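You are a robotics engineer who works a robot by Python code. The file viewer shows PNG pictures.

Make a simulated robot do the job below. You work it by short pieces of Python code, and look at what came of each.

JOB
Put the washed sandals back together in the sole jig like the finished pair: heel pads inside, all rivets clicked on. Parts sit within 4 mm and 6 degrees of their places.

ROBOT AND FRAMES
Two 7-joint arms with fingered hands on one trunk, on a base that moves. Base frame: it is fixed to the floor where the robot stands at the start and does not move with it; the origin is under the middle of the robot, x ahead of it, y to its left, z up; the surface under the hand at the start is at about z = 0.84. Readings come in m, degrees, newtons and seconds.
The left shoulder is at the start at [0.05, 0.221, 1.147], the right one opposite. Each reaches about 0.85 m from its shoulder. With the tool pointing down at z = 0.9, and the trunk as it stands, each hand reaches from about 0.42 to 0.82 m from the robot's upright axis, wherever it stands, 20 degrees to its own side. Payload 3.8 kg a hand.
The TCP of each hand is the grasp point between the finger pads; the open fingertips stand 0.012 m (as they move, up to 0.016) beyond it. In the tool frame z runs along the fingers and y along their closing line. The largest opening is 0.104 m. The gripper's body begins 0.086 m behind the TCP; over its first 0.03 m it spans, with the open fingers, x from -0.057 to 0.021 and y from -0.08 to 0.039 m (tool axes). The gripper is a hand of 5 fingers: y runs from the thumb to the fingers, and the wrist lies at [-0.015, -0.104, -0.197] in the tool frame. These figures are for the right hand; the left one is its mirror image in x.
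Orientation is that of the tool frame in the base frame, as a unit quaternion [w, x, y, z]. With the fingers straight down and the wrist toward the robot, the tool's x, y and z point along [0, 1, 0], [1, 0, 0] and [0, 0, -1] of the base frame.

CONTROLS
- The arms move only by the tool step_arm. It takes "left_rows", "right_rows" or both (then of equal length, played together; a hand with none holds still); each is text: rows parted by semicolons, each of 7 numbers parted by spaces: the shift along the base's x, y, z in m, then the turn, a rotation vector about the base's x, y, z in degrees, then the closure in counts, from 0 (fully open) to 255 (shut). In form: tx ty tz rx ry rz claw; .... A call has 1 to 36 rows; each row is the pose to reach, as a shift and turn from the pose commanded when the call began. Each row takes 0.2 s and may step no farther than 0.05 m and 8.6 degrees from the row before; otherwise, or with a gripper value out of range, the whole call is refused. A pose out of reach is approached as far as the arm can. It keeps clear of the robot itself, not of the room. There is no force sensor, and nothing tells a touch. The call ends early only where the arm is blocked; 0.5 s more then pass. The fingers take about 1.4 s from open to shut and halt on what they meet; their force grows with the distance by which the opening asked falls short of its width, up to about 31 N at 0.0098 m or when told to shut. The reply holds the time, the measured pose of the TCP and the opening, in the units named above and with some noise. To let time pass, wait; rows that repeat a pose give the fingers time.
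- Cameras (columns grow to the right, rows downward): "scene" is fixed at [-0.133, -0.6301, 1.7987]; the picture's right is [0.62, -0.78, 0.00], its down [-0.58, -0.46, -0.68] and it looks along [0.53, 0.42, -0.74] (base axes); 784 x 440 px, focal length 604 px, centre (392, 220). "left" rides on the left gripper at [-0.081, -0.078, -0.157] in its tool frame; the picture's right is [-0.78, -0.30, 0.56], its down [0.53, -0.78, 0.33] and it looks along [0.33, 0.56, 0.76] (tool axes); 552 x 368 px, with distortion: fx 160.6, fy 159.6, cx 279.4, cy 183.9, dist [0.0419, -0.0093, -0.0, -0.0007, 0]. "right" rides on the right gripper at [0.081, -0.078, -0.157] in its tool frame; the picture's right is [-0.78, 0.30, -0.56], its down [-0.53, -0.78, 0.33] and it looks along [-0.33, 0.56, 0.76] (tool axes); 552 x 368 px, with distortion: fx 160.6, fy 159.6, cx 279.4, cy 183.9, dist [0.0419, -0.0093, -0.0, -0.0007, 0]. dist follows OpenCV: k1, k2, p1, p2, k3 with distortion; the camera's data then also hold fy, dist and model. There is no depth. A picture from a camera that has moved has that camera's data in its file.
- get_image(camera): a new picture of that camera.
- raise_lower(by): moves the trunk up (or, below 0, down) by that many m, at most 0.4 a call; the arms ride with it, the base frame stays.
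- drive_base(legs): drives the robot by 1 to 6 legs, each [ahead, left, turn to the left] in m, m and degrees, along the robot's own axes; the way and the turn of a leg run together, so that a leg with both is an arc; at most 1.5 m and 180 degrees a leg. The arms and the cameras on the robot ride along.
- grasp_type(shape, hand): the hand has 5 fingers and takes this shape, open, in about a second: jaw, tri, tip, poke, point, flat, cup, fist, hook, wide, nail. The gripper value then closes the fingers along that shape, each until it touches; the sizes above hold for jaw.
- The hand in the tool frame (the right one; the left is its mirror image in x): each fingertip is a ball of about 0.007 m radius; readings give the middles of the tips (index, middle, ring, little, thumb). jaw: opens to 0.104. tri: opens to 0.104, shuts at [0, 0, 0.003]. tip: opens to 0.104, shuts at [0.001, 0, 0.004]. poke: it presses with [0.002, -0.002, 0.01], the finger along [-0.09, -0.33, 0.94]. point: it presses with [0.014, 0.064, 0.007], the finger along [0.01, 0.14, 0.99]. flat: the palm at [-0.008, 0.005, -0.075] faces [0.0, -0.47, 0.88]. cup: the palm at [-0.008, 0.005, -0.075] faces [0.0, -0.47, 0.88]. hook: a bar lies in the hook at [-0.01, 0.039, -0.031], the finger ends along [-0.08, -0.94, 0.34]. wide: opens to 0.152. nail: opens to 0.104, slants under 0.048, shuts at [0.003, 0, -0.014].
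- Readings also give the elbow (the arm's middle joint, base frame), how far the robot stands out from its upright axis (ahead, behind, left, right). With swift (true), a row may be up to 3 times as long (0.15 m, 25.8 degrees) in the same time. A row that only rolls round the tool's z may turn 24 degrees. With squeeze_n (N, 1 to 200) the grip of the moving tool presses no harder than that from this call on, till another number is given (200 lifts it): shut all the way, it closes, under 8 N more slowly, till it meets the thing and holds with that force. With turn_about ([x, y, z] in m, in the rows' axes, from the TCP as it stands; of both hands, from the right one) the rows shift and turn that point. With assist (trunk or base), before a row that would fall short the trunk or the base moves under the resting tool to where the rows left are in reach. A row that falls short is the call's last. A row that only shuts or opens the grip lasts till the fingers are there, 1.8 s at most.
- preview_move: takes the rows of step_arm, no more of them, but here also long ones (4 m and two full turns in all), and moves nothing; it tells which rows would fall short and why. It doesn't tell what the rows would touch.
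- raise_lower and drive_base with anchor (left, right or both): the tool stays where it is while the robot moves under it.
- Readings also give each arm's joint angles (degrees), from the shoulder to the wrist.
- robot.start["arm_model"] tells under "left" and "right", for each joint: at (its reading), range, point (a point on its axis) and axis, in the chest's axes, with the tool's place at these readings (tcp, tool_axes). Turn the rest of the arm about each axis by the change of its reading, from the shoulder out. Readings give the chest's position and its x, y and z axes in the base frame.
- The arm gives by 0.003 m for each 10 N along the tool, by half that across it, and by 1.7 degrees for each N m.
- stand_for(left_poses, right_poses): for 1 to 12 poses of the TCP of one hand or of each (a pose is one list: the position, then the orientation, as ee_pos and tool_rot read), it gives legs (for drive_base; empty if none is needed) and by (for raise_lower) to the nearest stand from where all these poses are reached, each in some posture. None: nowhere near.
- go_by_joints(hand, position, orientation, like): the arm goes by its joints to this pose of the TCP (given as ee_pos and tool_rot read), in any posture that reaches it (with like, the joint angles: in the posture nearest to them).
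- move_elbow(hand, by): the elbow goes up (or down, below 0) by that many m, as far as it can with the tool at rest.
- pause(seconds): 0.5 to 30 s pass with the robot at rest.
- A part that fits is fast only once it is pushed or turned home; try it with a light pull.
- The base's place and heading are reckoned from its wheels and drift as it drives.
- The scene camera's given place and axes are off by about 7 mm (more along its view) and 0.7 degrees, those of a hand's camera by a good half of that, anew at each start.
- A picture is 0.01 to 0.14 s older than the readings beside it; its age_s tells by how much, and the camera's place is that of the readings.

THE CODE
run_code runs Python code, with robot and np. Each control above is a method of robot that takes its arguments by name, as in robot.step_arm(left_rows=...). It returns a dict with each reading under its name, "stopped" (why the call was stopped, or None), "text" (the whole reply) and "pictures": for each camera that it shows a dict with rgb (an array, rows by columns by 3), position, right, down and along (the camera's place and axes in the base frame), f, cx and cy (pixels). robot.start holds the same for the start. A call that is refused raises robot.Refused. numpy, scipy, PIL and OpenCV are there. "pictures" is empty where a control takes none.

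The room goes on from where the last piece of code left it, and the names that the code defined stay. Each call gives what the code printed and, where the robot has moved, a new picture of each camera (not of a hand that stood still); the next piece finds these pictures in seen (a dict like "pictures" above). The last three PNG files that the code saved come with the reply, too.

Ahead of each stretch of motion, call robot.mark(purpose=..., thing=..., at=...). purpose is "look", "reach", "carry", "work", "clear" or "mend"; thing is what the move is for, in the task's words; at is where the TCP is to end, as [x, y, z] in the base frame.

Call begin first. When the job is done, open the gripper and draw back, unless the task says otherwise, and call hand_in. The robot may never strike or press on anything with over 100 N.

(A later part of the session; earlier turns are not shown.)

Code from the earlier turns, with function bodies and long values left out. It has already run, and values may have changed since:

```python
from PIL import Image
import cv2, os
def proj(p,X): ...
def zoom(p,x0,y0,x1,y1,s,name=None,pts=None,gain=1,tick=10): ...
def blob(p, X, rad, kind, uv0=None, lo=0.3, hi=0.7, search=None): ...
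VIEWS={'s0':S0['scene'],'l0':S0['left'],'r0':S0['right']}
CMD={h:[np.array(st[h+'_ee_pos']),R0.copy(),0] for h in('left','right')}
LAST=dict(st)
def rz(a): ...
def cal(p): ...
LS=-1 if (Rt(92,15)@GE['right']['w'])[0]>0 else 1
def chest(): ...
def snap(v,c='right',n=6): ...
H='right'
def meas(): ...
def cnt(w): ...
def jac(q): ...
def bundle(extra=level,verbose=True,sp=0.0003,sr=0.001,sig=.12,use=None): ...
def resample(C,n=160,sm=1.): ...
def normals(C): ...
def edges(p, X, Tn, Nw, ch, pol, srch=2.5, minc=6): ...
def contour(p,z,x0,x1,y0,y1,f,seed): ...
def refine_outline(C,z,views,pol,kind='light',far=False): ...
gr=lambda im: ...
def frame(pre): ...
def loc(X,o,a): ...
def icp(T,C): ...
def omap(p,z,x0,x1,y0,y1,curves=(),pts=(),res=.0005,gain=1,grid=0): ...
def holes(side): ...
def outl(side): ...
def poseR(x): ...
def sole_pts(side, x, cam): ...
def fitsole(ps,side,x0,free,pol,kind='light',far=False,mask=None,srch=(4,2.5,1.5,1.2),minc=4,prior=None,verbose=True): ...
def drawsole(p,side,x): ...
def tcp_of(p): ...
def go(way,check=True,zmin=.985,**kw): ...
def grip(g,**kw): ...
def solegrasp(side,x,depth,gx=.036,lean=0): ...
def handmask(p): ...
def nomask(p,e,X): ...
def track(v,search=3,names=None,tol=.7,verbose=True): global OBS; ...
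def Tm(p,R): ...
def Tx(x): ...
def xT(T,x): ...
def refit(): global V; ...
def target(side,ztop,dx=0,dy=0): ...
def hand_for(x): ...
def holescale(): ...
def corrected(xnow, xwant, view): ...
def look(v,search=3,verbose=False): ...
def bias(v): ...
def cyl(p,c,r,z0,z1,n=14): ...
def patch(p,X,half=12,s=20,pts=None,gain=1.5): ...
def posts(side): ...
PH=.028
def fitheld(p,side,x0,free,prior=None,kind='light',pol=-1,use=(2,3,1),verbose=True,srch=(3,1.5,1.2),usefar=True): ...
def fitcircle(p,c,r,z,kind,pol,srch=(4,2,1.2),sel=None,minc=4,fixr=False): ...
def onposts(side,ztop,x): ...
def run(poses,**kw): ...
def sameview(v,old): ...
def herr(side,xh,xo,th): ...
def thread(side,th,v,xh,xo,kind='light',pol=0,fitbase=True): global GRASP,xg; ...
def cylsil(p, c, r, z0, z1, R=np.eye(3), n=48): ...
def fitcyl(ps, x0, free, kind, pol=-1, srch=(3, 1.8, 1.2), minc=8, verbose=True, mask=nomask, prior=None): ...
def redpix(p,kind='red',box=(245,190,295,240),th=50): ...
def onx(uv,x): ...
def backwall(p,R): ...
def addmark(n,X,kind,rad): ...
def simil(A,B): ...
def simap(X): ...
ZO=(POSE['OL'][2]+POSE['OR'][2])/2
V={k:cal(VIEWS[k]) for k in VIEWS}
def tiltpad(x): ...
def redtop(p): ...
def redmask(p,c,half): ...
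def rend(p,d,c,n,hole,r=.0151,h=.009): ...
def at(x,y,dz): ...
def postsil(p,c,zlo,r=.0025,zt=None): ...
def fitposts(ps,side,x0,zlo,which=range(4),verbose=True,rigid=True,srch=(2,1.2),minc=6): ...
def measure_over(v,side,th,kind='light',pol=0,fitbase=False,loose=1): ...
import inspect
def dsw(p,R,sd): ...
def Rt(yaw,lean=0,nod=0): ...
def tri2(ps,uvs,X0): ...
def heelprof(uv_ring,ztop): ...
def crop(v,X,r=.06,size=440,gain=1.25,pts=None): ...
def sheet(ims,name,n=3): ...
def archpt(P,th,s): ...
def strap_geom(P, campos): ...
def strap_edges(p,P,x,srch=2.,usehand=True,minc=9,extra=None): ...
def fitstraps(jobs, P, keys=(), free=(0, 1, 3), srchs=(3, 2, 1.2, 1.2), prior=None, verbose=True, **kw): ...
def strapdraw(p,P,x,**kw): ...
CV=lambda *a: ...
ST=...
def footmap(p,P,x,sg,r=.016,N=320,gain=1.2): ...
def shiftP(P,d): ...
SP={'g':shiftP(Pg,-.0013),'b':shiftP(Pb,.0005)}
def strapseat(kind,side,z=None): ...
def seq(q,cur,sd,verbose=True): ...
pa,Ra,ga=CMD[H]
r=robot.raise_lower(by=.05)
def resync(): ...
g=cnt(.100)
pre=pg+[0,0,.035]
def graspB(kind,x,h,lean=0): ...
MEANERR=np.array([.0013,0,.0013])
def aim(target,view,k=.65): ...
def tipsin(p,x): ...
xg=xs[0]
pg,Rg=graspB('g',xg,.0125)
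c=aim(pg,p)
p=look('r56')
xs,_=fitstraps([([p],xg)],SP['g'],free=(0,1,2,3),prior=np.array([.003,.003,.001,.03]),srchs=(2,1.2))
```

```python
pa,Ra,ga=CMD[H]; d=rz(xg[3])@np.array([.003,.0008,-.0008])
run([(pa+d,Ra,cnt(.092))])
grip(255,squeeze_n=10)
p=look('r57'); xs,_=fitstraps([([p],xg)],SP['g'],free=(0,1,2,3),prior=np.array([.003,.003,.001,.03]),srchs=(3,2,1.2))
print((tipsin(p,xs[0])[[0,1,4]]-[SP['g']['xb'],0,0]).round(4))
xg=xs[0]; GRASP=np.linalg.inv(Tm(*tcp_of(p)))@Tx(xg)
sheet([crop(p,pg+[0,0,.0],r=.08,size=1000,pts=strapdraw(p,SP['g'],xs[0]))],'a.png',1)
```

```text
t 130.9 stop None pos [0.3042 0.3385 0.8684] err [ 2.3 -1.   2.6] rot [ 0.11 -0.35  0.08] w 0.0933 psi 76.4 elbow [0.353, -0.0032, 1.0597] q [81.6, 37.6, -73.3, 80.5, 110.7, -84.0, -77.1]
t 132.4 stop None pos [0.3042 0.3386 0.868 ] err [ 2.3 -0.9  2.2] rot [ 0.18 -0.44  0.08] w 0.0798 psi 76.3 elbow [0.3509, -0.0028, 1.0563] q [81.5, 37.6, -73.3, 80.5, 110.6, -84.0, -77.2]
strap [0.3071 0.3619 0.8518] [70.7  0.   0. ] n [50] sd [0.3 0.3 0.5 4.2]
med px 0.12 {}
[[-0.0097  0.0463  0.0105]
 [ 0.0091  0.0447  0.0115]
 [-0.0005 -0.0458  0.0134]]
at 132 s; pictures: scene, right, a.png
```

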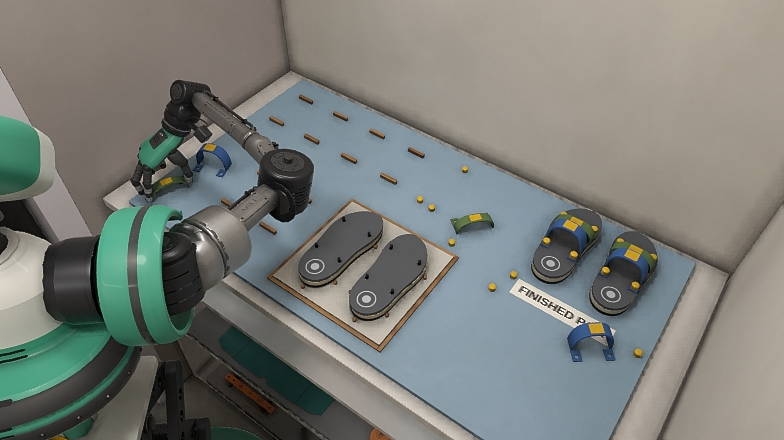

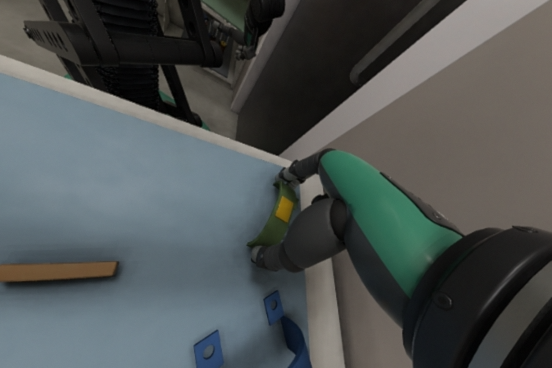

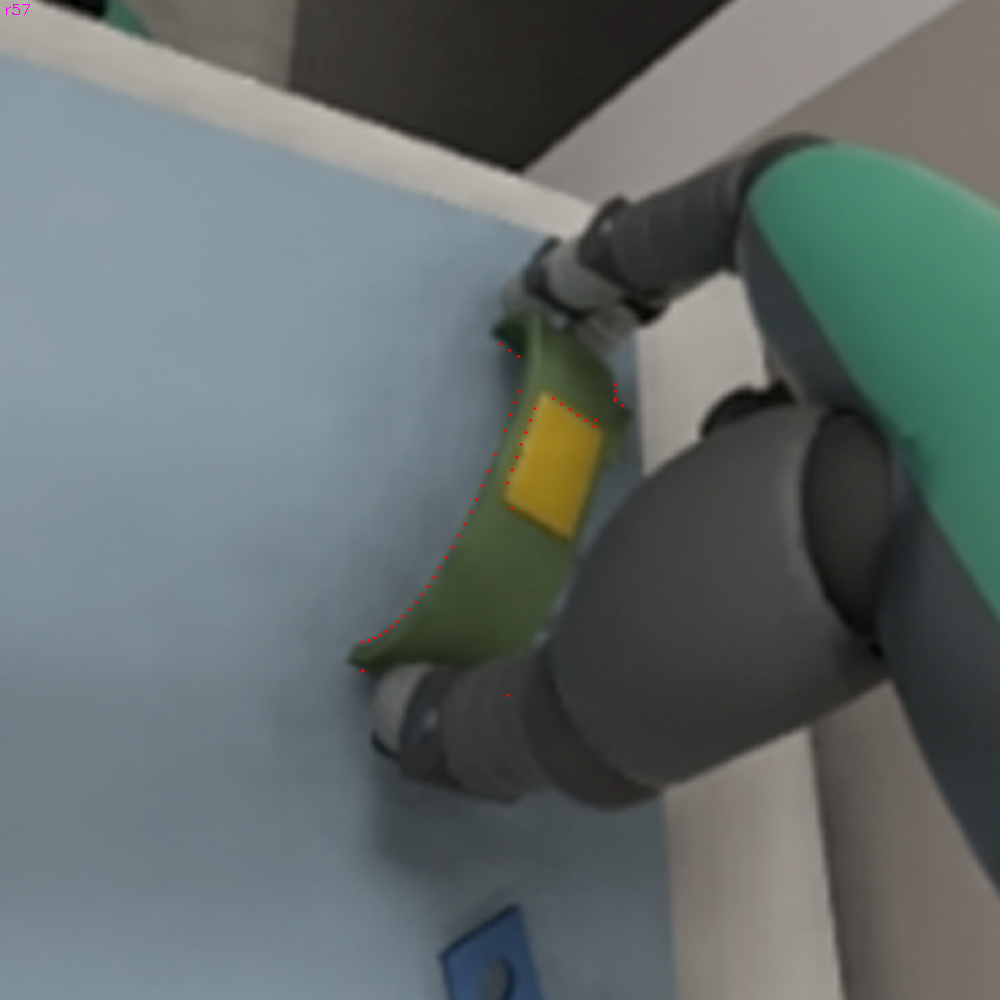

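```python
def finemask(p):
    f=p['f32']; R_,G_,B_=f[...,0],f[...,1],f[...,2]; s=R_+G_+B_+20
    gray=(np.abs(G_-B_)/s<.028)&((B_-R_)/s<.03); teal=((G_-R_)/s>.12)&((B_-R_)/s>.06)
    m=(cv2.dilate(handmask(p),np.ones((7,7),np.uint8))>0)&(gray|teal)
    m=cv2.morphologyEx(m.astype(np.uint8),cv2.MORPH_OPEN,np.ones((3,3),np.uint8)); return cv2.dilate(m,cv2.getStructuringElement(cv2.MORPH_ELLIPSE,(5,5)))
FM=finemask(V['r57'])
def fmask(p,e,X):
    if p['name']!='right': return np.ones(len(e),bool)
    i=np.clip(np.round(e).astype(int),0,[551,367]); return FM[i[:,1],i[:,0]]==0
FK=dict(usehand=False,extra=fmask)
xs,_=fitstraps([([V['r57']],xg)],SP['g'],free=(0,1,2,3,4,5),prior=np.array([.003,.003,.001,.03,.02,.02]),srchs=(2,1.2),**FK)
xg=xs[0]; GRASP=np.linalg.inv(Tm(*tcp_of(V['r57'])))@Tx(xg)
im=V['r57']['rgb'].copy(); im[FM>0]=im[FM>0]*.6+np.array([100,0,0]); Image.fromarray(cv2.resize(im[140:300,220:380],None,fx=5,fy=5,interpolation=cv2.INTER_NEAREST)).save('b.png')
xw=strapseat('g','L',ZO+PH+.005); ph,Rh=hand_for(xw); Rh=CMD[H][1]@tcp_of(V['r57'])[1].T@Rh; ph=ph-MEANERR
robot.mark(purpose='carry',thing='green front strap',at=list((ph-[0,0,.014]).round(3)))
pa,Ra,_=CMD[H]
go([(pa+[0,0,.018],Ra,255,.012),(pa+[.005,-.02,.06],Ra,255),(ph+[-.01,.03,.028],Rh,255),(ph+[0,0,.01],Rh,255,.025),(ph,Rh,255,.01)])
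def holeerr(kind,side,x):
    Pq=np.array(posts(side))[:,:2]; Pq=np.c_[Pq[:2] if kind=='g' else Pq[2:],[ZO+PH]*2]; hy=SP[kind]['hy']
    return np.array([[0,hy,0],[0,-hy,0]])@poseR(x).T+x[:3]-Pq
def strap_over(v,kind,side,loose=1):
    p=look(v,verbose=True); xp=xT(Tm(*tcp_of(p))@GRASP,np.r_[xg[:6],0,0])[:6]; print('pred',xp[:3].round(4),np.degrees(xp[3:6]).round(2))
    xs,_=fitstraps([([p],xp)],SP[kind],free=(0,1,2,3,4,5),prior=np.array([.001,.001,.0007,.01,.01,.015])*loose,srchs=(3,2,1.2) if loose>1 else (2,1.2),**FK)
    print('hole - post top (mm)',(holeerr(kind,side,xs[0])*1e3).round(1).tolist())
    Pq=np.array(posts(side))[:,:2]
    sheet([crop(p,tcp_of(p)[0]-[0,0,.005],r=.075,size=1100,gain=1.4,pts=np.vstack([strapdraw(p,SP[kind],xs[0],**FK),proj(p,np.c_[Pq,[ZO+PH]*4])]))],'a.png',1)
    return xs[0]
xh=strap_over('r58','g','L',2); V['s46']=cal(snap('s46','scene'))
sheet([crop(V['s46'],xh[:3],r=.07,size=900,gain=1.3,pts=strapdraw(V['s46'],SP['g'],xh))],'c.png',1)
```

```text
strap [0.307  0.3621 0.8521] [70.8  -0.29 -0.44] n [73] sd [0.2 0.4 0.4 3.5 4.9 7.6]
med px 0.11 {}
t 135.9 stop None pos [ 0.4384 -0.0727  0.9143] err [2.3 0.7 1.2] rot [-0.16 -0.01  0.03] w 0.0799 psi 103.5 elbow [0.1779, -0.334, 1.1762] q [78.7, 121.7, -80.2, 111.0, 132.3, -62.2, -69.6]
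r58 6 ['pL_RR', 'pR_FL', 'pR_RL', 'r2', 'r3', 'r4'] [ 0.3 -0.9  0.2  0.2  1.  -2.1]
pred [ 0.461  -0.0678  0.8991] [ 1.43 -0.31  0.19]
strap [ 0.4617 -0.0672  0.8968] [1.99 0.65 1.98] n [48] sd [ 0.8  1.   1.1 10.2  9.   9. ]
med px 0.11 {}
hole - post top (mm) [[0.9, 2.2, 3.7], [1.6, 2.2, 2.9]]
at 136 s; pictures: scene, right, b.png, a.png, c.png
```

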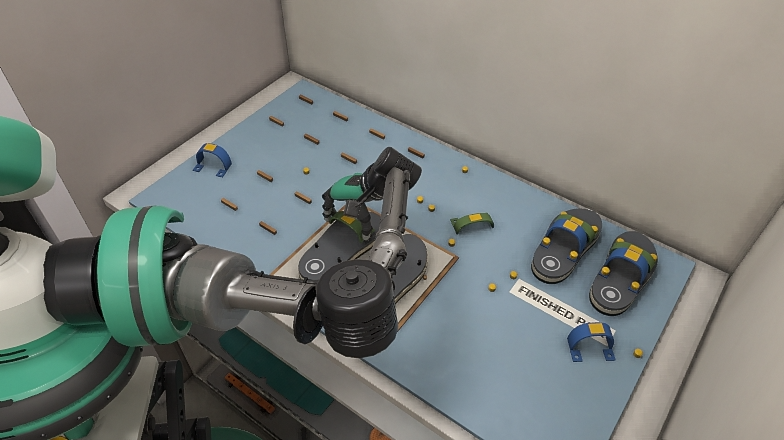

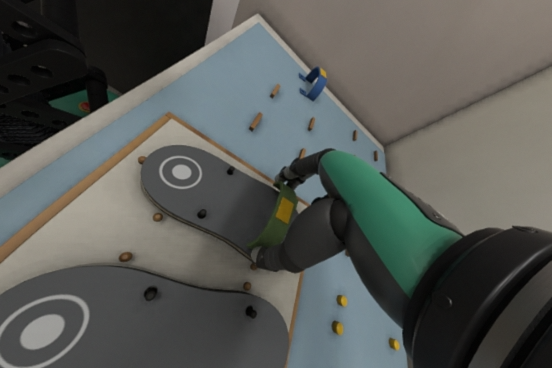

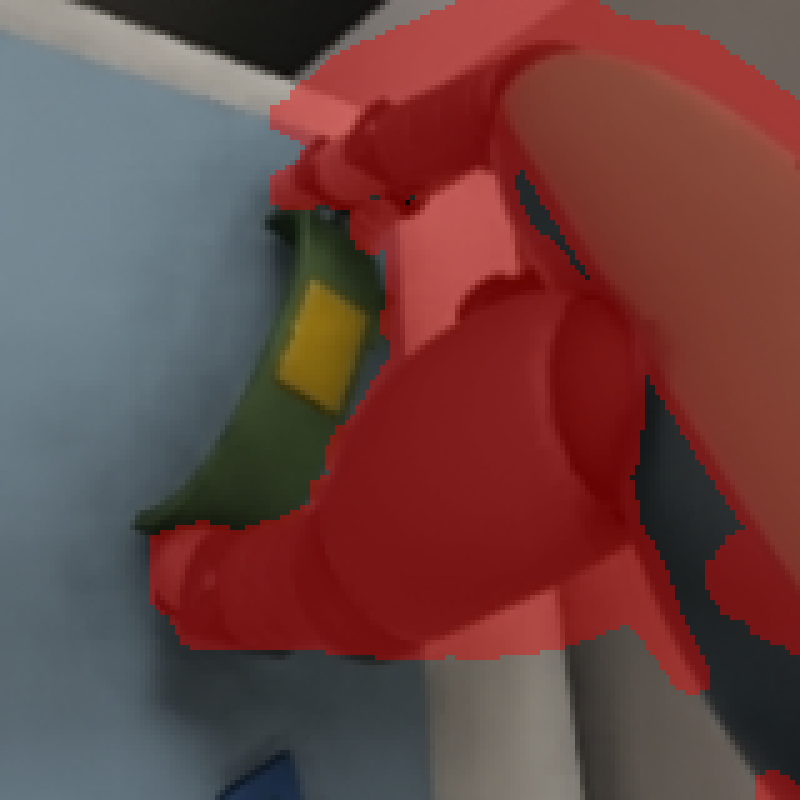

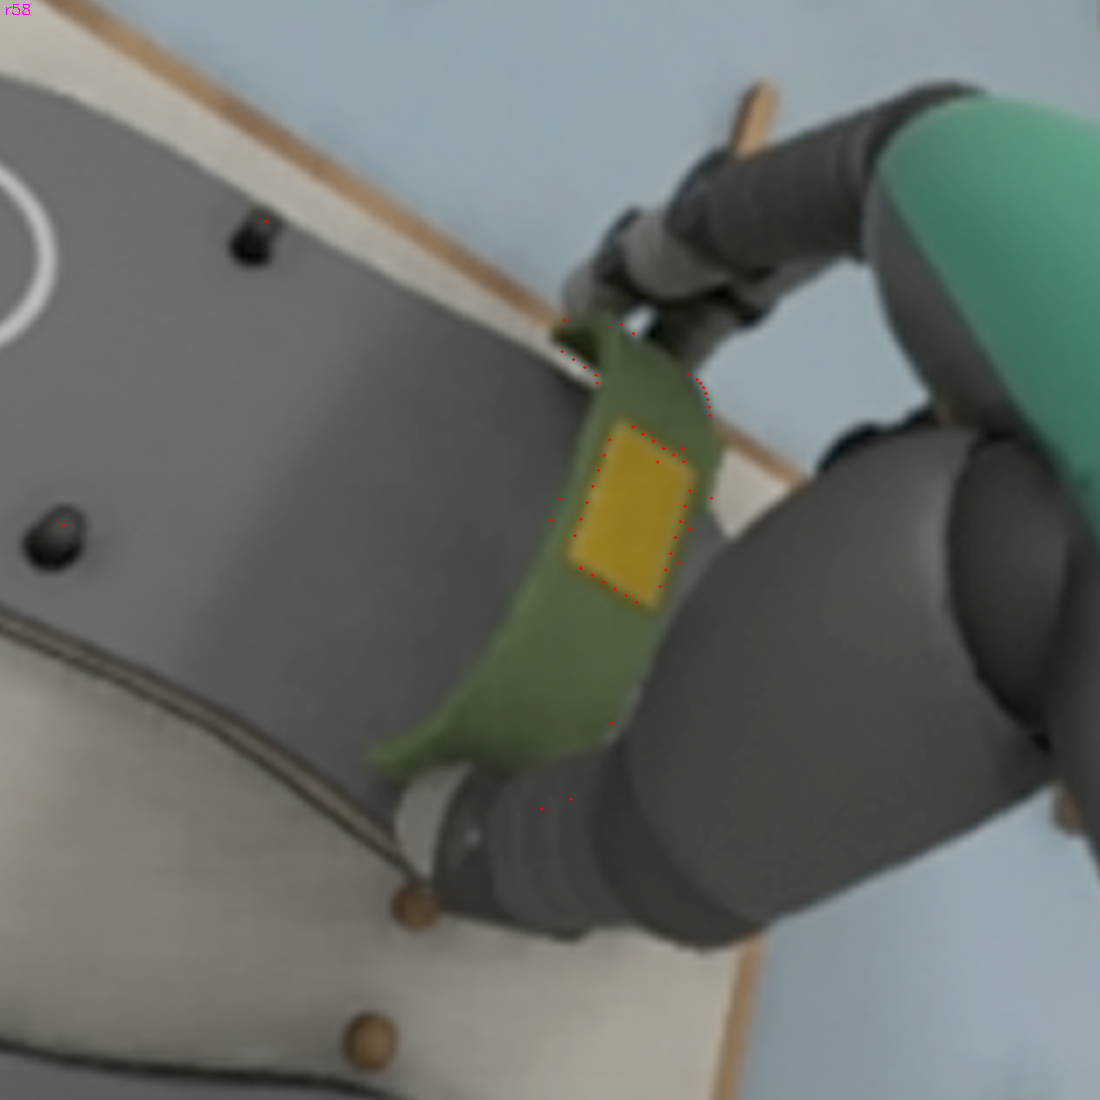

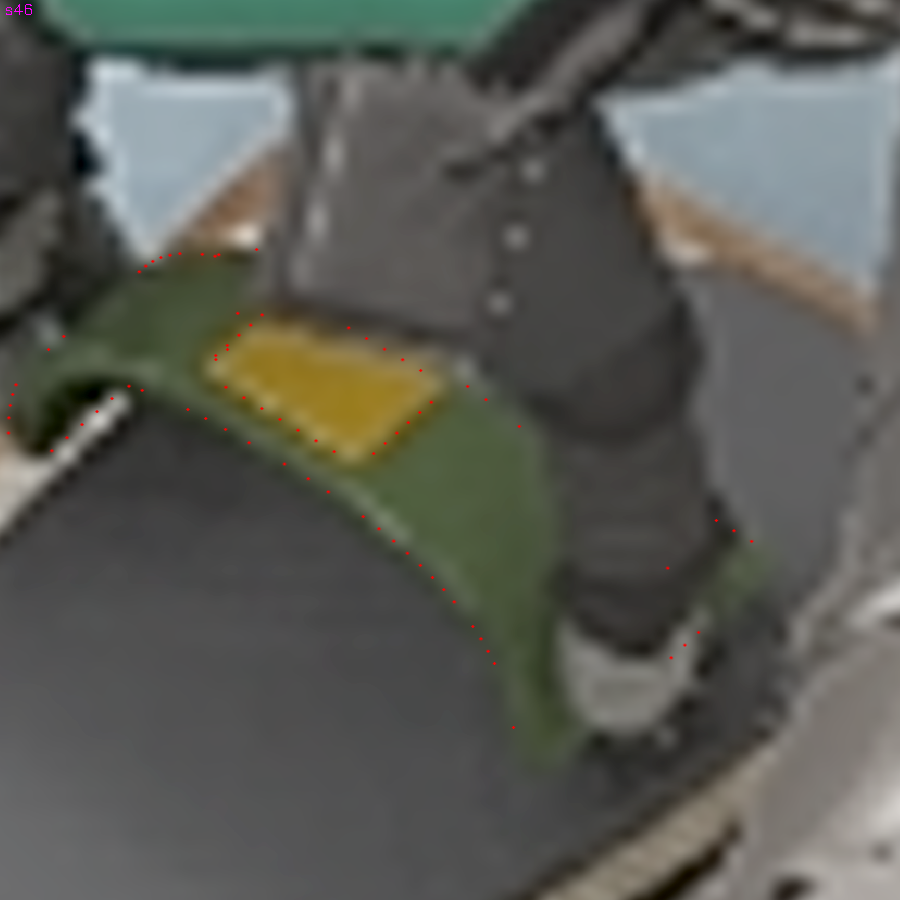

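```python
src=inspect.getsource(strap_edges).replace("own=own-.12","own=own-own.mean()").replace("minc=9","minc=3.5").replace("np.array([.6,.4,-1.]),own","(np.array([1.,-.4,-.6]) if P['xb']<0 else np.array([.6,.4,-1.])),own")
exec(src); SRC_EDGES=src
def wrapextra(p,e,X):
    if p['name']!='right': return np.ones(len(e),bool)
    if p['id'] in('r57','r58'): return fmask(p,e,X)
    return nomask(p if 'tips' in p else VIEWS['r47'],e,None)
xs,Pg2=fitstraps([(CV('s43','r37','r36','r46','r32'),ST['gR']),(CV('s43','r3','r5','r7','r19'),ST['gL']),(CV('r55'),ST['gL']),(CV('r57'),xg)],SP['g'],('w','a','b','t','n','f2','fi','fo','bl','bw','bt','f1'),free=(0,1,2,3),srchs=(1.5,1.2),usehand=False,extra=wrapextra)
for v in('r57','r58'):
    p=V[v]; print(v,blob(p,tcp_of(p)[0]+[0,0,.015],.010,'yel',search=5),p['tips'][[0,1,4]].round(4).tolist())
sheet([footmap(p,Pg2,xs[0],sg) for p in CV('r36','r37') for sg in(1,-1)],'b.png',4)
a=[zoom(V[v],240,170,310,260,9,None,gain=1.5) for v in('r57','r58')]; Image.fromarray(np.hstack(a)).save('a.png')
```

```text
strap [ 0.6544 -0.2218  0.8517] [52.49  0.    0.  ] n [144, 112, 166, 122, 128] sd [0.1 0.1 0.1 1.8]
strap [0.3112 0.3606 0.8524] [71.69  0.    0.  ] n [139, 149, 136, 122, 132] sd [0.  0.1 0.1 1.8]
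strap [0.3117 0.3607 0.8527] [71.5  0.   0. ] n [120] sd [0.1 0.2 0.4 2.7]
strap [0.3073 0.3616 0.8531] [70.3  -0.29 -0.44] n [77] sd [0.2 0.3 0.5 3.4]
med px 0.16 {'w': 20.23, 'a': 39.15, 'b': 29.42, 't': 3.17, 'n': 2.54, 'f2': -11.22, 'fi': 8.11, 'fo': 7.86, 'bl': 24.1, 'bw': 16.28, 'bt': 0.37, 'f1': 8.84}
r57 [283.98418138 209.18788878] [[0.0091, 0.0496, 0.0052], [-0.0097, 0.0477, 0.0043], [0.0014, -0.0426, 0.0029]]
r58 [284.26563688 210.15215072] [[0.0081, 0.048, 0.0056], [-0.0089, 0.0457, 0.0043], [0.0001, -0.0433, 0.003]]
at 136 s; pictures: b.png, a.png
```

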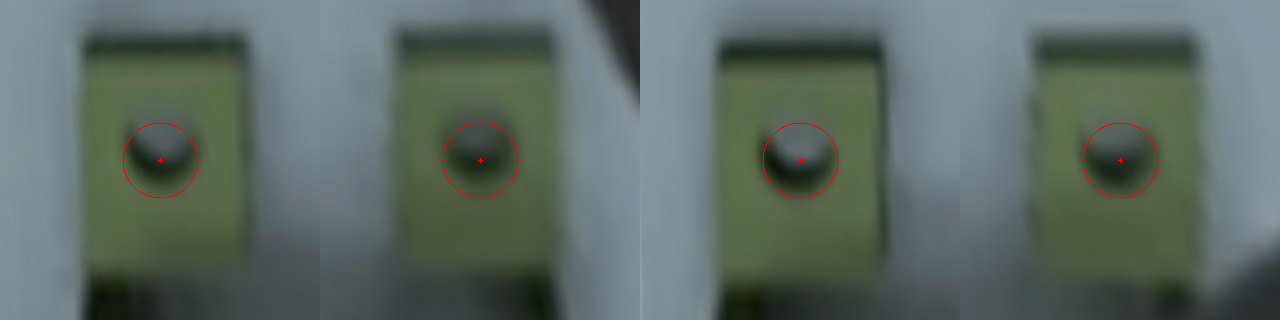

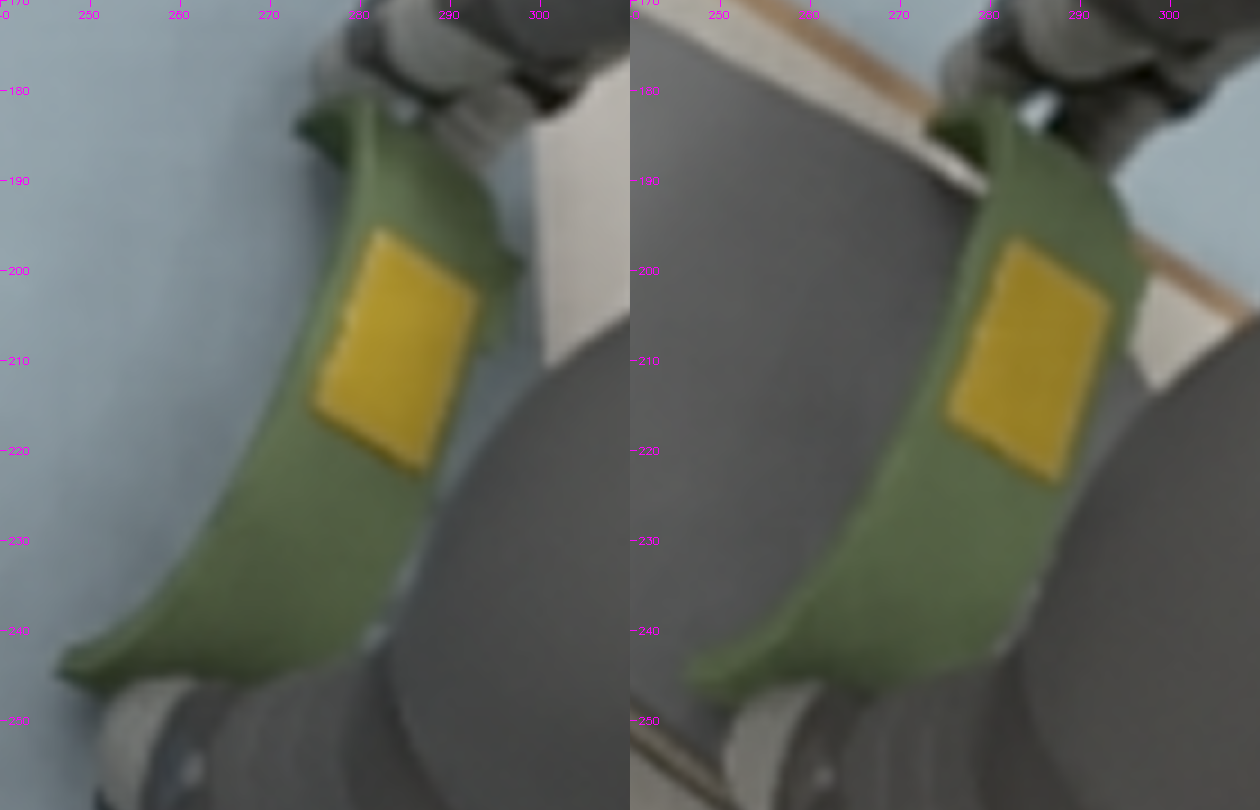

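```python
SP['g']=dict(Pg2,xb=-.0231,b=Pg2['b']+.0007,f2=-.013,f1=.009)
xs,_=fitstraps([([V['r57']],np.r_[xg[:2],.8516,xg[3],0,0])],SP['g'],free=(0,1,2,3,4,5),prior=np.array([.003,.003,.0007,.03,.01,.01]),srchs=(2,1.2),**FK)
xg=xs[0]; GRASP=np.linalg.inv(Tm(*tcp_of(V['r57'])))@Tx(xg)
p=V['r58']; xp=xT(Tm(*tcp_of(p))@GRASP,np.r_[xg[:6],0,0])[:6]; print('pred',xp[:3].round(4),np.degrees(xp[3:6]).round(2))
for pr in ([.002,.002,.0005,.02,.02,.02],[.002,.002,.003,.02,.03,.04]):
    xs,_=fitstraps([([p],xp)],SP['g'],free=(0,1,2,3,4,5),prior=np.array(pr),srchs=(2,1.2,1.2),**FK); print((holeerr('g','L',xs[0])*1e3).round(1).tolist(),(tipsin(p,xs[0])[[0,1,4]]*1e3).round(1).tolist())
    if pr[2]<.001: xh=xs[0]
def scmask(p,e,X):
    if p['name']=='right': return fmask(p,e,X)
    Xl=(X-xh[:3])@poseR(xh); return (Xl[:,0]<-.028)|((Xl[:,2]>.029)&(Xl[:,1]<-.01)&(Xl[:,0]<-.018))
xs,_=fitstraps([([p,V['s46']],xh)],SP['g'],free=(0,1,2,3,4,5),prior=np.array([.002,.002,.003,.02,.03,.04]),srchs=(1.5,1.2),usehand=False,extra=scmask); print((holeerr('g','L',xs[0])*1e3).round(1).tolist())
Pq=np.array(posts('L'))[:,:2]
sheet([crop(p,tcp_of(p)[0]-[0,0,.005],r=.05,size=700,gain=1.5,pts=strapdraw(p,SP['g'],xh,**FK)),crop(V['s46'],xh[:3]+[-.015,0,.012],r=.055,size=700,gain=1.4,pts=strapdraw(V['s46'],SP['g'],xh,usehand=False,extra=scmask))],'a.png',2)
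def ring(c,z,r,n=16): a=np.arange(n)*2*np.pi/n; return np.c_[c[0]+r*np.cos(a),c[1]+r*np.sin(a),np.full(n,z)]
ims=[]
for v,s,i in (('r58','L',2),('r58','L',3),('r53','L',2),('r53','L',3),('r53','L',1),('r54','L',2),('r54','L',3),('r58','R',0),('r58','R',2),('r53','R',0),('r53','R',2),('r46','R',3)):
    c=np.array(posts(s))[i,:2]; ims.append(crop(V[v],np.r_[c,.89],r=.012,size=330,gain=1.8,pts=proj(V[v],ring(c,ZO+PH,.0027))))
sheet(ims,'b.png',4)
```

```text
strap [0.307  0.3621 0.8521] [ 7.04e+01  3.00e-02 -9.30e-01] n [81] sd [0.2 0.4 0.4 4.1 3.7 8.9]
med px 0.14 {}
pred [ 0.461  -0.0679  0.899 ] [ 1.03  0.01 -0.3 ]
strap [ 0.4599 -0.0694  0.8991] [ 0.94 -0.14  2.25] n [79] sd [ 0.5  0.3  0.3  5.3  4.4 11.9]
med px 0.14 {}
[[-0.3, 0.0, 5.5], [-0.8, -0.0, 5.7]] [[-31.5, 45.8, 8.9], [-14.5, 43.9, 10.8], [-21.5, -45.3, 12.2]]
strap [ 0.4601 -0.0694  0.8993] [ 0.85 -0.19  1.76] n [77] sd [ 0.5  0.3  0.4  5.4  4.5 12.6]
med px 0.13 {}
[[-0.0, -0.0, 5.7], [-0.7, -0.1, 5.9]] [[-31.8, 45.8, 9.0], [-14.8, 43.9, 10.8], [-21.6, -45.3, 12.2]]
strap [ 0.4597 -0.069   0.899 ] [1.37 0.3  2.23] n [74, 59] sd [0.4 0.3 0.4 4.9 5.  8.5]
med px 0.13 {}
[[-0.7, 0.4, 5.6], [-0.7, 0.4, 5.3]]
at 136 s; pictures: a.png, b.png
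```

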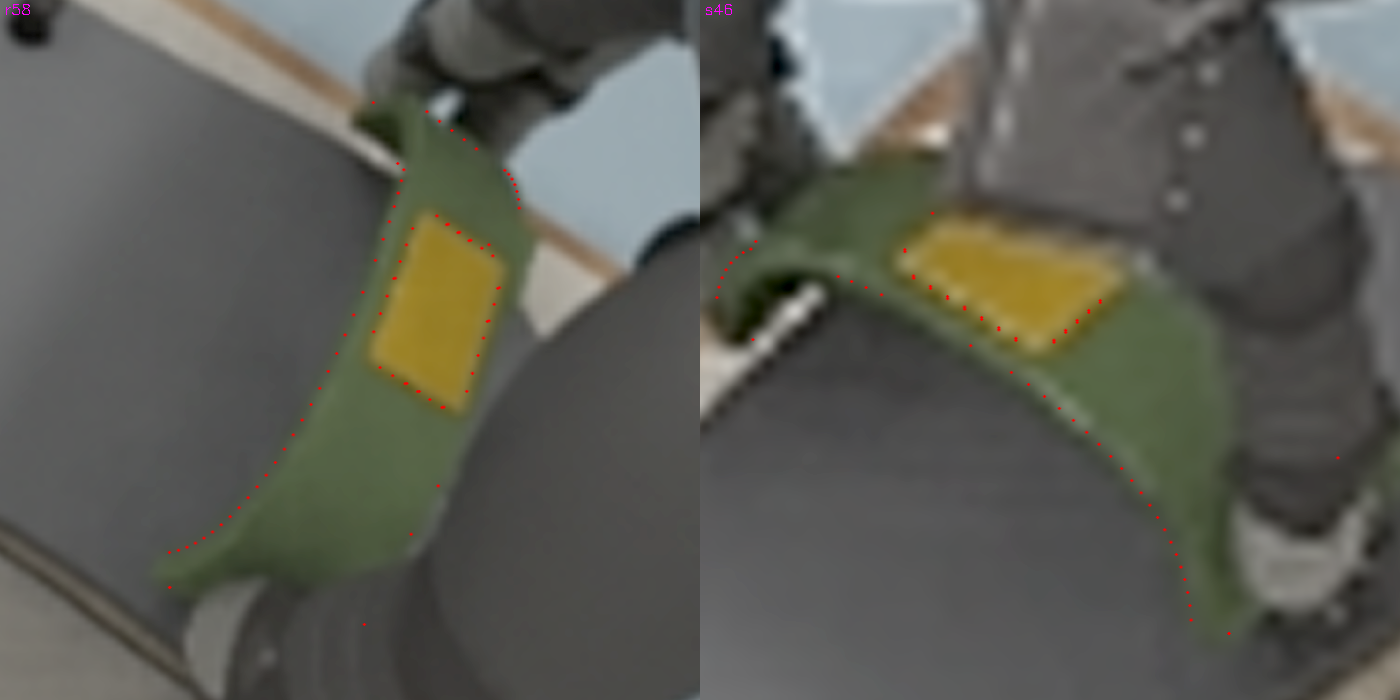

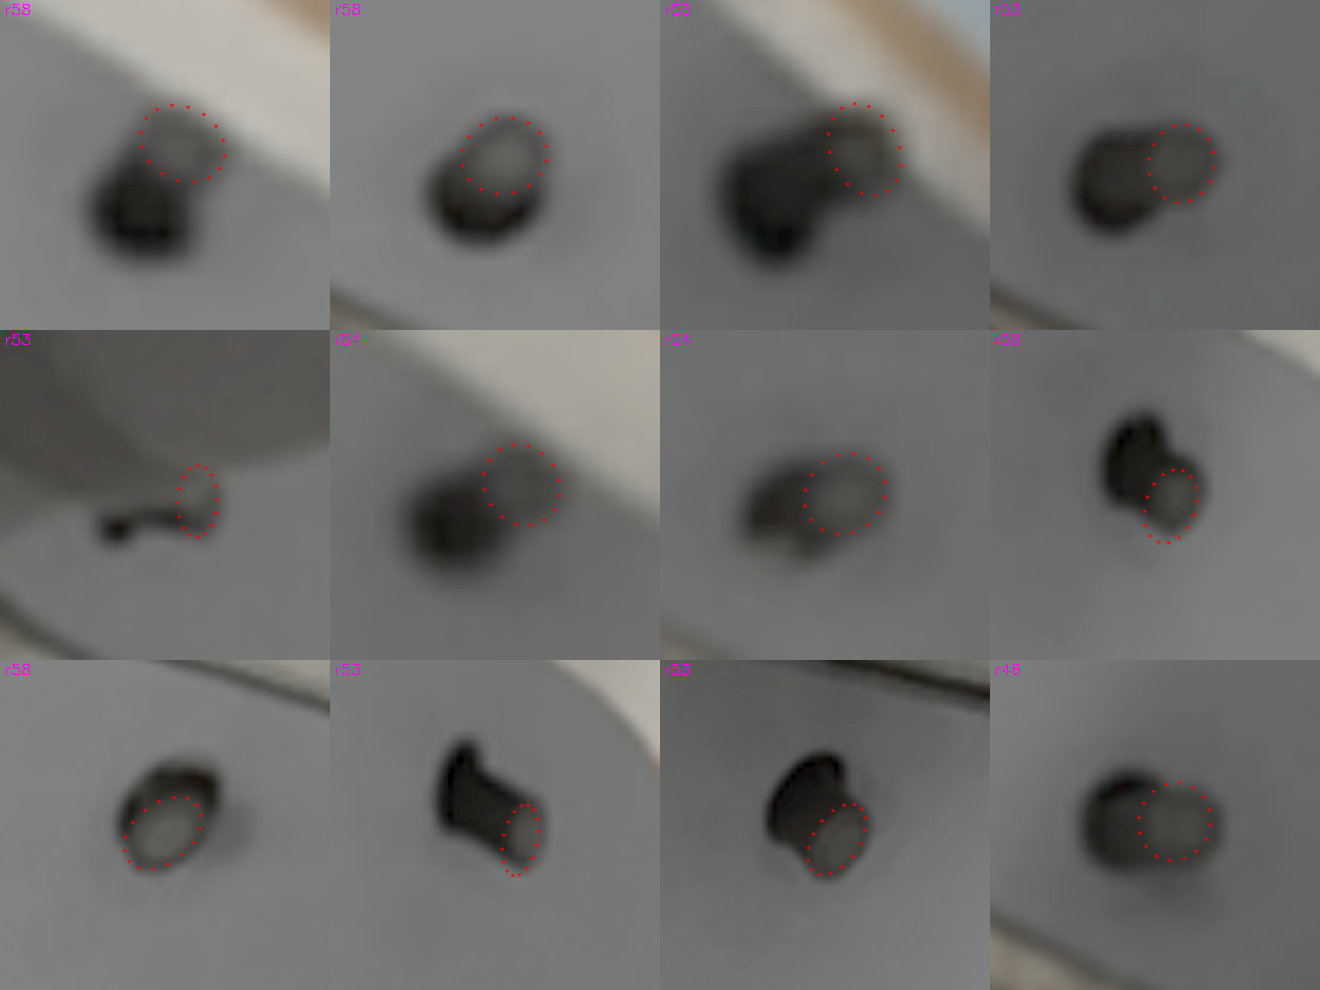

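```python
def regrasp(v,x):
    global xg,GRASP
    xg=np.array(x[:6]); GRASP=np.linalg.inv(Tm(*tcp_of(V[v])))@Tx(xg)
xh=xh.copy(); xh[0]+=.0002; xh[5]=np.radians(1.5); regrasp('r58',xh)
def strap_thread(v,kind,side,xh):
    for it in range(3):
        e=holeerr(kind,side,xh)
        if np.linalg.norm(e[:,:2],axis=1).max()<.0007 and e[:,2].mean()<.003: break
        xw=strapseat(kind,side,ZO+PH+.0017); xw[4]=xh[4]*.4; xw[5]=xh[5]*(1 if abs(xh[5])<.04 else .5)
        p1,R1=corrected(xh,xw,V[v]); run([(p1,R1,255)])
        xh=strap_over(v,kind,side); regrasp(v,xh)
    e=holeerr(kind,side,xh); pa,Ra,_=CMD[H]; d=np.r_[-e[:,:2].mean(0)*.7,0]
    run([(pa+d+[0,0,-e[:,2].mean()*.5-.0015],Ra,255),(pa+d+[0,0,-e[:,2].mean()-.004],Ra,255)])
    return strap_over(v+'b',kind,side,1.5)
xh=strap_thread('r58','g','L',xh)
for v in('r58','r58b'): p=V[v]; print(v,blob(p,tcp_of(p)[0]+[0,0,.015],.010,'yel',search=5),p['tips'][[0,1,4]].round(4).tolist())
```

```text
t 136.5 stop None pos [ 0.4384 -0.0723  0.9117] err [1.9 1.3 2.6] rot [-0.24 -0.13  0.05] w 0.0792 psi 103.5 elbow [0.1768, -0.3352, 1.1693] q [78.7, 121.2, -80.5, 110.7, 132.2, -62.1, -70.2]
r58 6 ['pL_RR', 'pR_FL', 'pR_RL', 'r2', 'r3', 'r4'] [ 0.2 -0.6 -0.2 -1.2  1.1 -0.5]
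pred [ 0.46   -0.0695  0.8951] [ 1.44 -0.17  1.48]
strap [ 0.4594 -0.07    0.8966] [ 1.16 -0.16  0.85] n [76] sd [ 0.5  0.3  0.4  4.9  3.8 11.6]
med px 0.16 {}
hole - post top (mm) [[-0.9, -0.6, 3.0], [-1.2, -0.7, 3.2]]
t 137.1 stop None pos [ 0.4385 -0.0718  0.9107] err [0.9 1.2 3. ] rot [-0.33 -0.25 -0.17] w 0.0792 psi 103.6 elbow [0.1797, -0.3359, 1.1735] q [78.7, 121.1, -80.7, 110.6, 132.3, -62.0, -70.4]
r58 6 ['pL_RR', 'pR_FL', 'pR_RL', 'r2', 'r3', 'r4'] [-0.5  0.1  0.7 -0.5 -0.6 -0.6]
pred [ 0.4599 -0.0699  0.8959] [ 1.19 -0.24  0.83]
strap [ 0.4599 -0.0702  0.8966] [ 0.94 -0.39 -1.12] n [83] sd [ 0.5  0.3  0.4  4.7  4.2 11.9]
med px 0.17 {}
hole - post top (mm) [[-0.3, -0.7, 2.9], [-0.8, -0.8, 3.3]]
t 137.6 stop None pos [ 0.4385 -0.0728  0.91  ] err [ 0.4 -0.3  3.7] rot [-0.56 -0.25 -0.15] w 0.0816 psi 103.7 elbow [0.1809, -0.3373, 1.171] q [78.7, 120.9, -80.9, 110.4, 132.4, -62.1, -71.0]
r58 5 ['pL_RR', 'pR_FL', 'pR_RL', 'r3', 'r4'] [-1.2 -0.8 -0.2 -2.   1.1 -0.5]
pred [ 0.4593 -0.07    0.8958] [ 1.4  -0.27 -1.26]
strap [ 0.46   -0.07    0.8965] [ 1.5  -0.59 -4.14] n [89] sd [ 0.5  0.3  0.4  5.2  5.1 11.3]
med px 0.19 {}
hole - post top (mm) [[-0.5, -0.6, 2.7], [-0.4, -0.7, 3.4]]
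t 138.4 stop None pos [ 0.4386 -0.0731  0.9045] err [ 0.1 -1.1  5.2] rot [-0.45 -0.25 -0.15] w 0.0816 psi 104.1 elbow [0.1825, -0.3316, 1.1715] q [78.7, 120.8, -81.7, 110.3, 132.5, -61.4, -71.6]
r58b 5 ['pL_RR', 'pR_FL', 'pR_RL', 'r3', 'r4'] [-0.6 -0.2 -0.3 -2.1  0.5 -1.5]
pred [ 0.4594 -0.07    0.892 ] [ 1.55 -0.5  -4.18]
strap [ 0.4603 -0.0699  0.897 ] [  1.67  -0.42 -17.63] n [90] sd [0.2 0.3 0.6 2.6 5.2 6.8]
med px 0.22 {}
hole - post top (mm) [[-0.3, -0.5, 3.3], [-0.1, -0.5, 3.7]]
r58 [281.78447284 208.94480365] [[0.009, 0.049, 0.0055], [-0.0088, 0.0461, 0.0046], [0.001, -0.0425, 0.0032]]
r58b [276.8611609  206.44320183] [[0.0096, 0.0477, 0.006], [-0.0088, 0.0461, 0.0046], [0.001, -0.0425, 0.0032]]
at 138 s; pictures: scene, right, a.png
```

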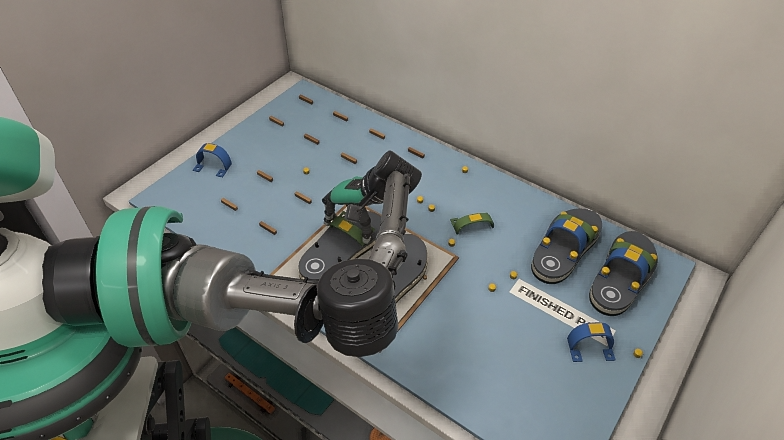

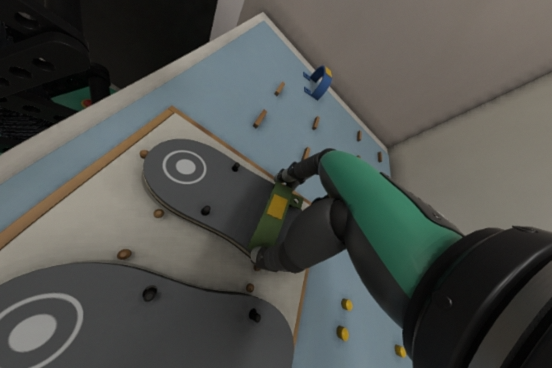

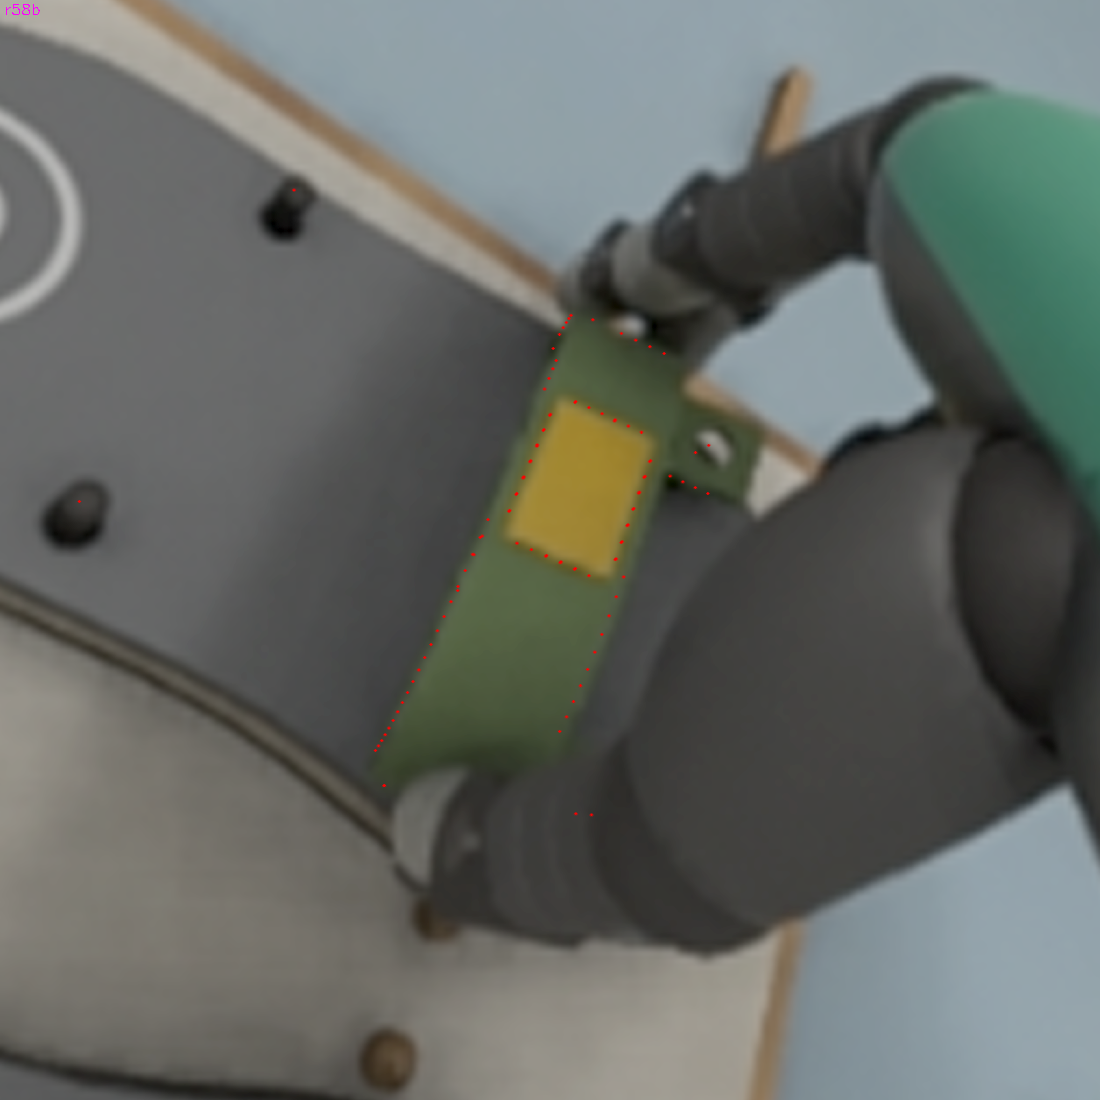

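```python
p=V['r58b']
cv2.fillPoly(FM,[np.array([(293,189),(304,186),(312,196),(304,204),(296,210),(289,216),(290,200)])],0)
Pq=np.array(posts('L'))[:,:2]
for zz in (.897,.8955,.8944):
    x0=xh.copy(); d=xh[:3]-p['position']; x0[:3]+=d/d[2]*(zz-xh[2])
    xs,_=fitstraps([([p],x0)],SP['g'],free=(0,1,3,4,5),prior=np.array([.003,.003,.03,.03,.05]),srchs=(2,1.2,1.2),**FK); x1=xs[0]
    print(zz,(holeerr('g','L',x1)*1e3).round(1).tolist(),(tipsin(p,x1)[[0,1,4]]*1e3).round(1).tolist(),proj(p,poseR(x1)@[0,.0335,.002]+x1[:3]).round(2))
xs,_=fitstraps([([p],x1)],SP['g'],free=(0,1,2,3,4,5),srchs=(1.2,1.2),**FK); print((holeerr('g','L',xs[0])*1e3).round(1).tolist())
hr=lambda x,z:ring([0,.0335],z,.0038,20)@poseR(x).T+x[:3]
a=zoom(p,284,190,308,214,28,None,gain=1.6); b=zoom(p,284,190,308,214,28,None,gain=1.6,pts=np.vstack([proj(p,hr(x1,.002)),proj(p,ring(Pq[0],ZO+PH,.0027,10)),strapdraw(p,SP['g'],x1,**FK)]))
Image.fromarray(np.hstack([a,b])).save('a.png')
V['s47']=cal(snap('s47','scene'))
sheet([crop(V['s47'],xh[:3]+[-.015,0,.012],r=.055,size=700,gain=1.4,pts=strapdraw(V['s47'],SP['g'],x,usehand=False)) for x in (xh,x1)],'b.png',2)
```

```text
strap [ 0.4604 -0.0698  0.897 ] [  1.65  -0.35 -17.91] n [103] sd [0.1 0.2 2.4 5.  4.6]
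med px 0.21 {}
0.897 [[-0.1, -0.4, 3.3], [0.1, -0.4, 3.7]] [[-32.0, 45.8, 12.4], [-14.0, 44.8, 8.0], [-20.3, -44.1, 11.4]] [295.16 200.16]
strap [ 0.4611 -0.0686  0.8955] [  1.5    0.46 -17.83] n [105] sd [0.1 0.2 2.5 5.4 4.7]
med px 0.18 {}
0.8955 [[0.5, 0.8, 2.2], [0.8, 0.8, 1.7]] [[-32.3, 44.8, 13.3], [-14.3, 43.7, 9.0], [-20.4, -45.1, 13.6]] [295.23 199.9 ]
strap [ 0.4615 -0.0678  0.8944] [  1.37   0.97 -17.81] n [97] sd [0.2 0.2 3.1 6.4 5.8]
med px 0.19 {}
0.8944 [[0.9, 1.6, 1.4], [1.3, 1.6, 0.4]] [[-32.5, 44.1, 14.2], [-14.6, 43.0, 9.8], [-20.4, -45.8, 15.2]] [295.26 199.79]
strap [ 0.4602 -0.0699  0.8977] [  1.65  -0.21 -18.12] n [106] sd [0.2 0.2 0.4 2.2 5.2 4.8]
med px 0.2 {}
[[-0.4, -0.5, 4.0], [-0.2, -0.6, 4.3]]
at 138 s; pictures: a.png, b.png
```

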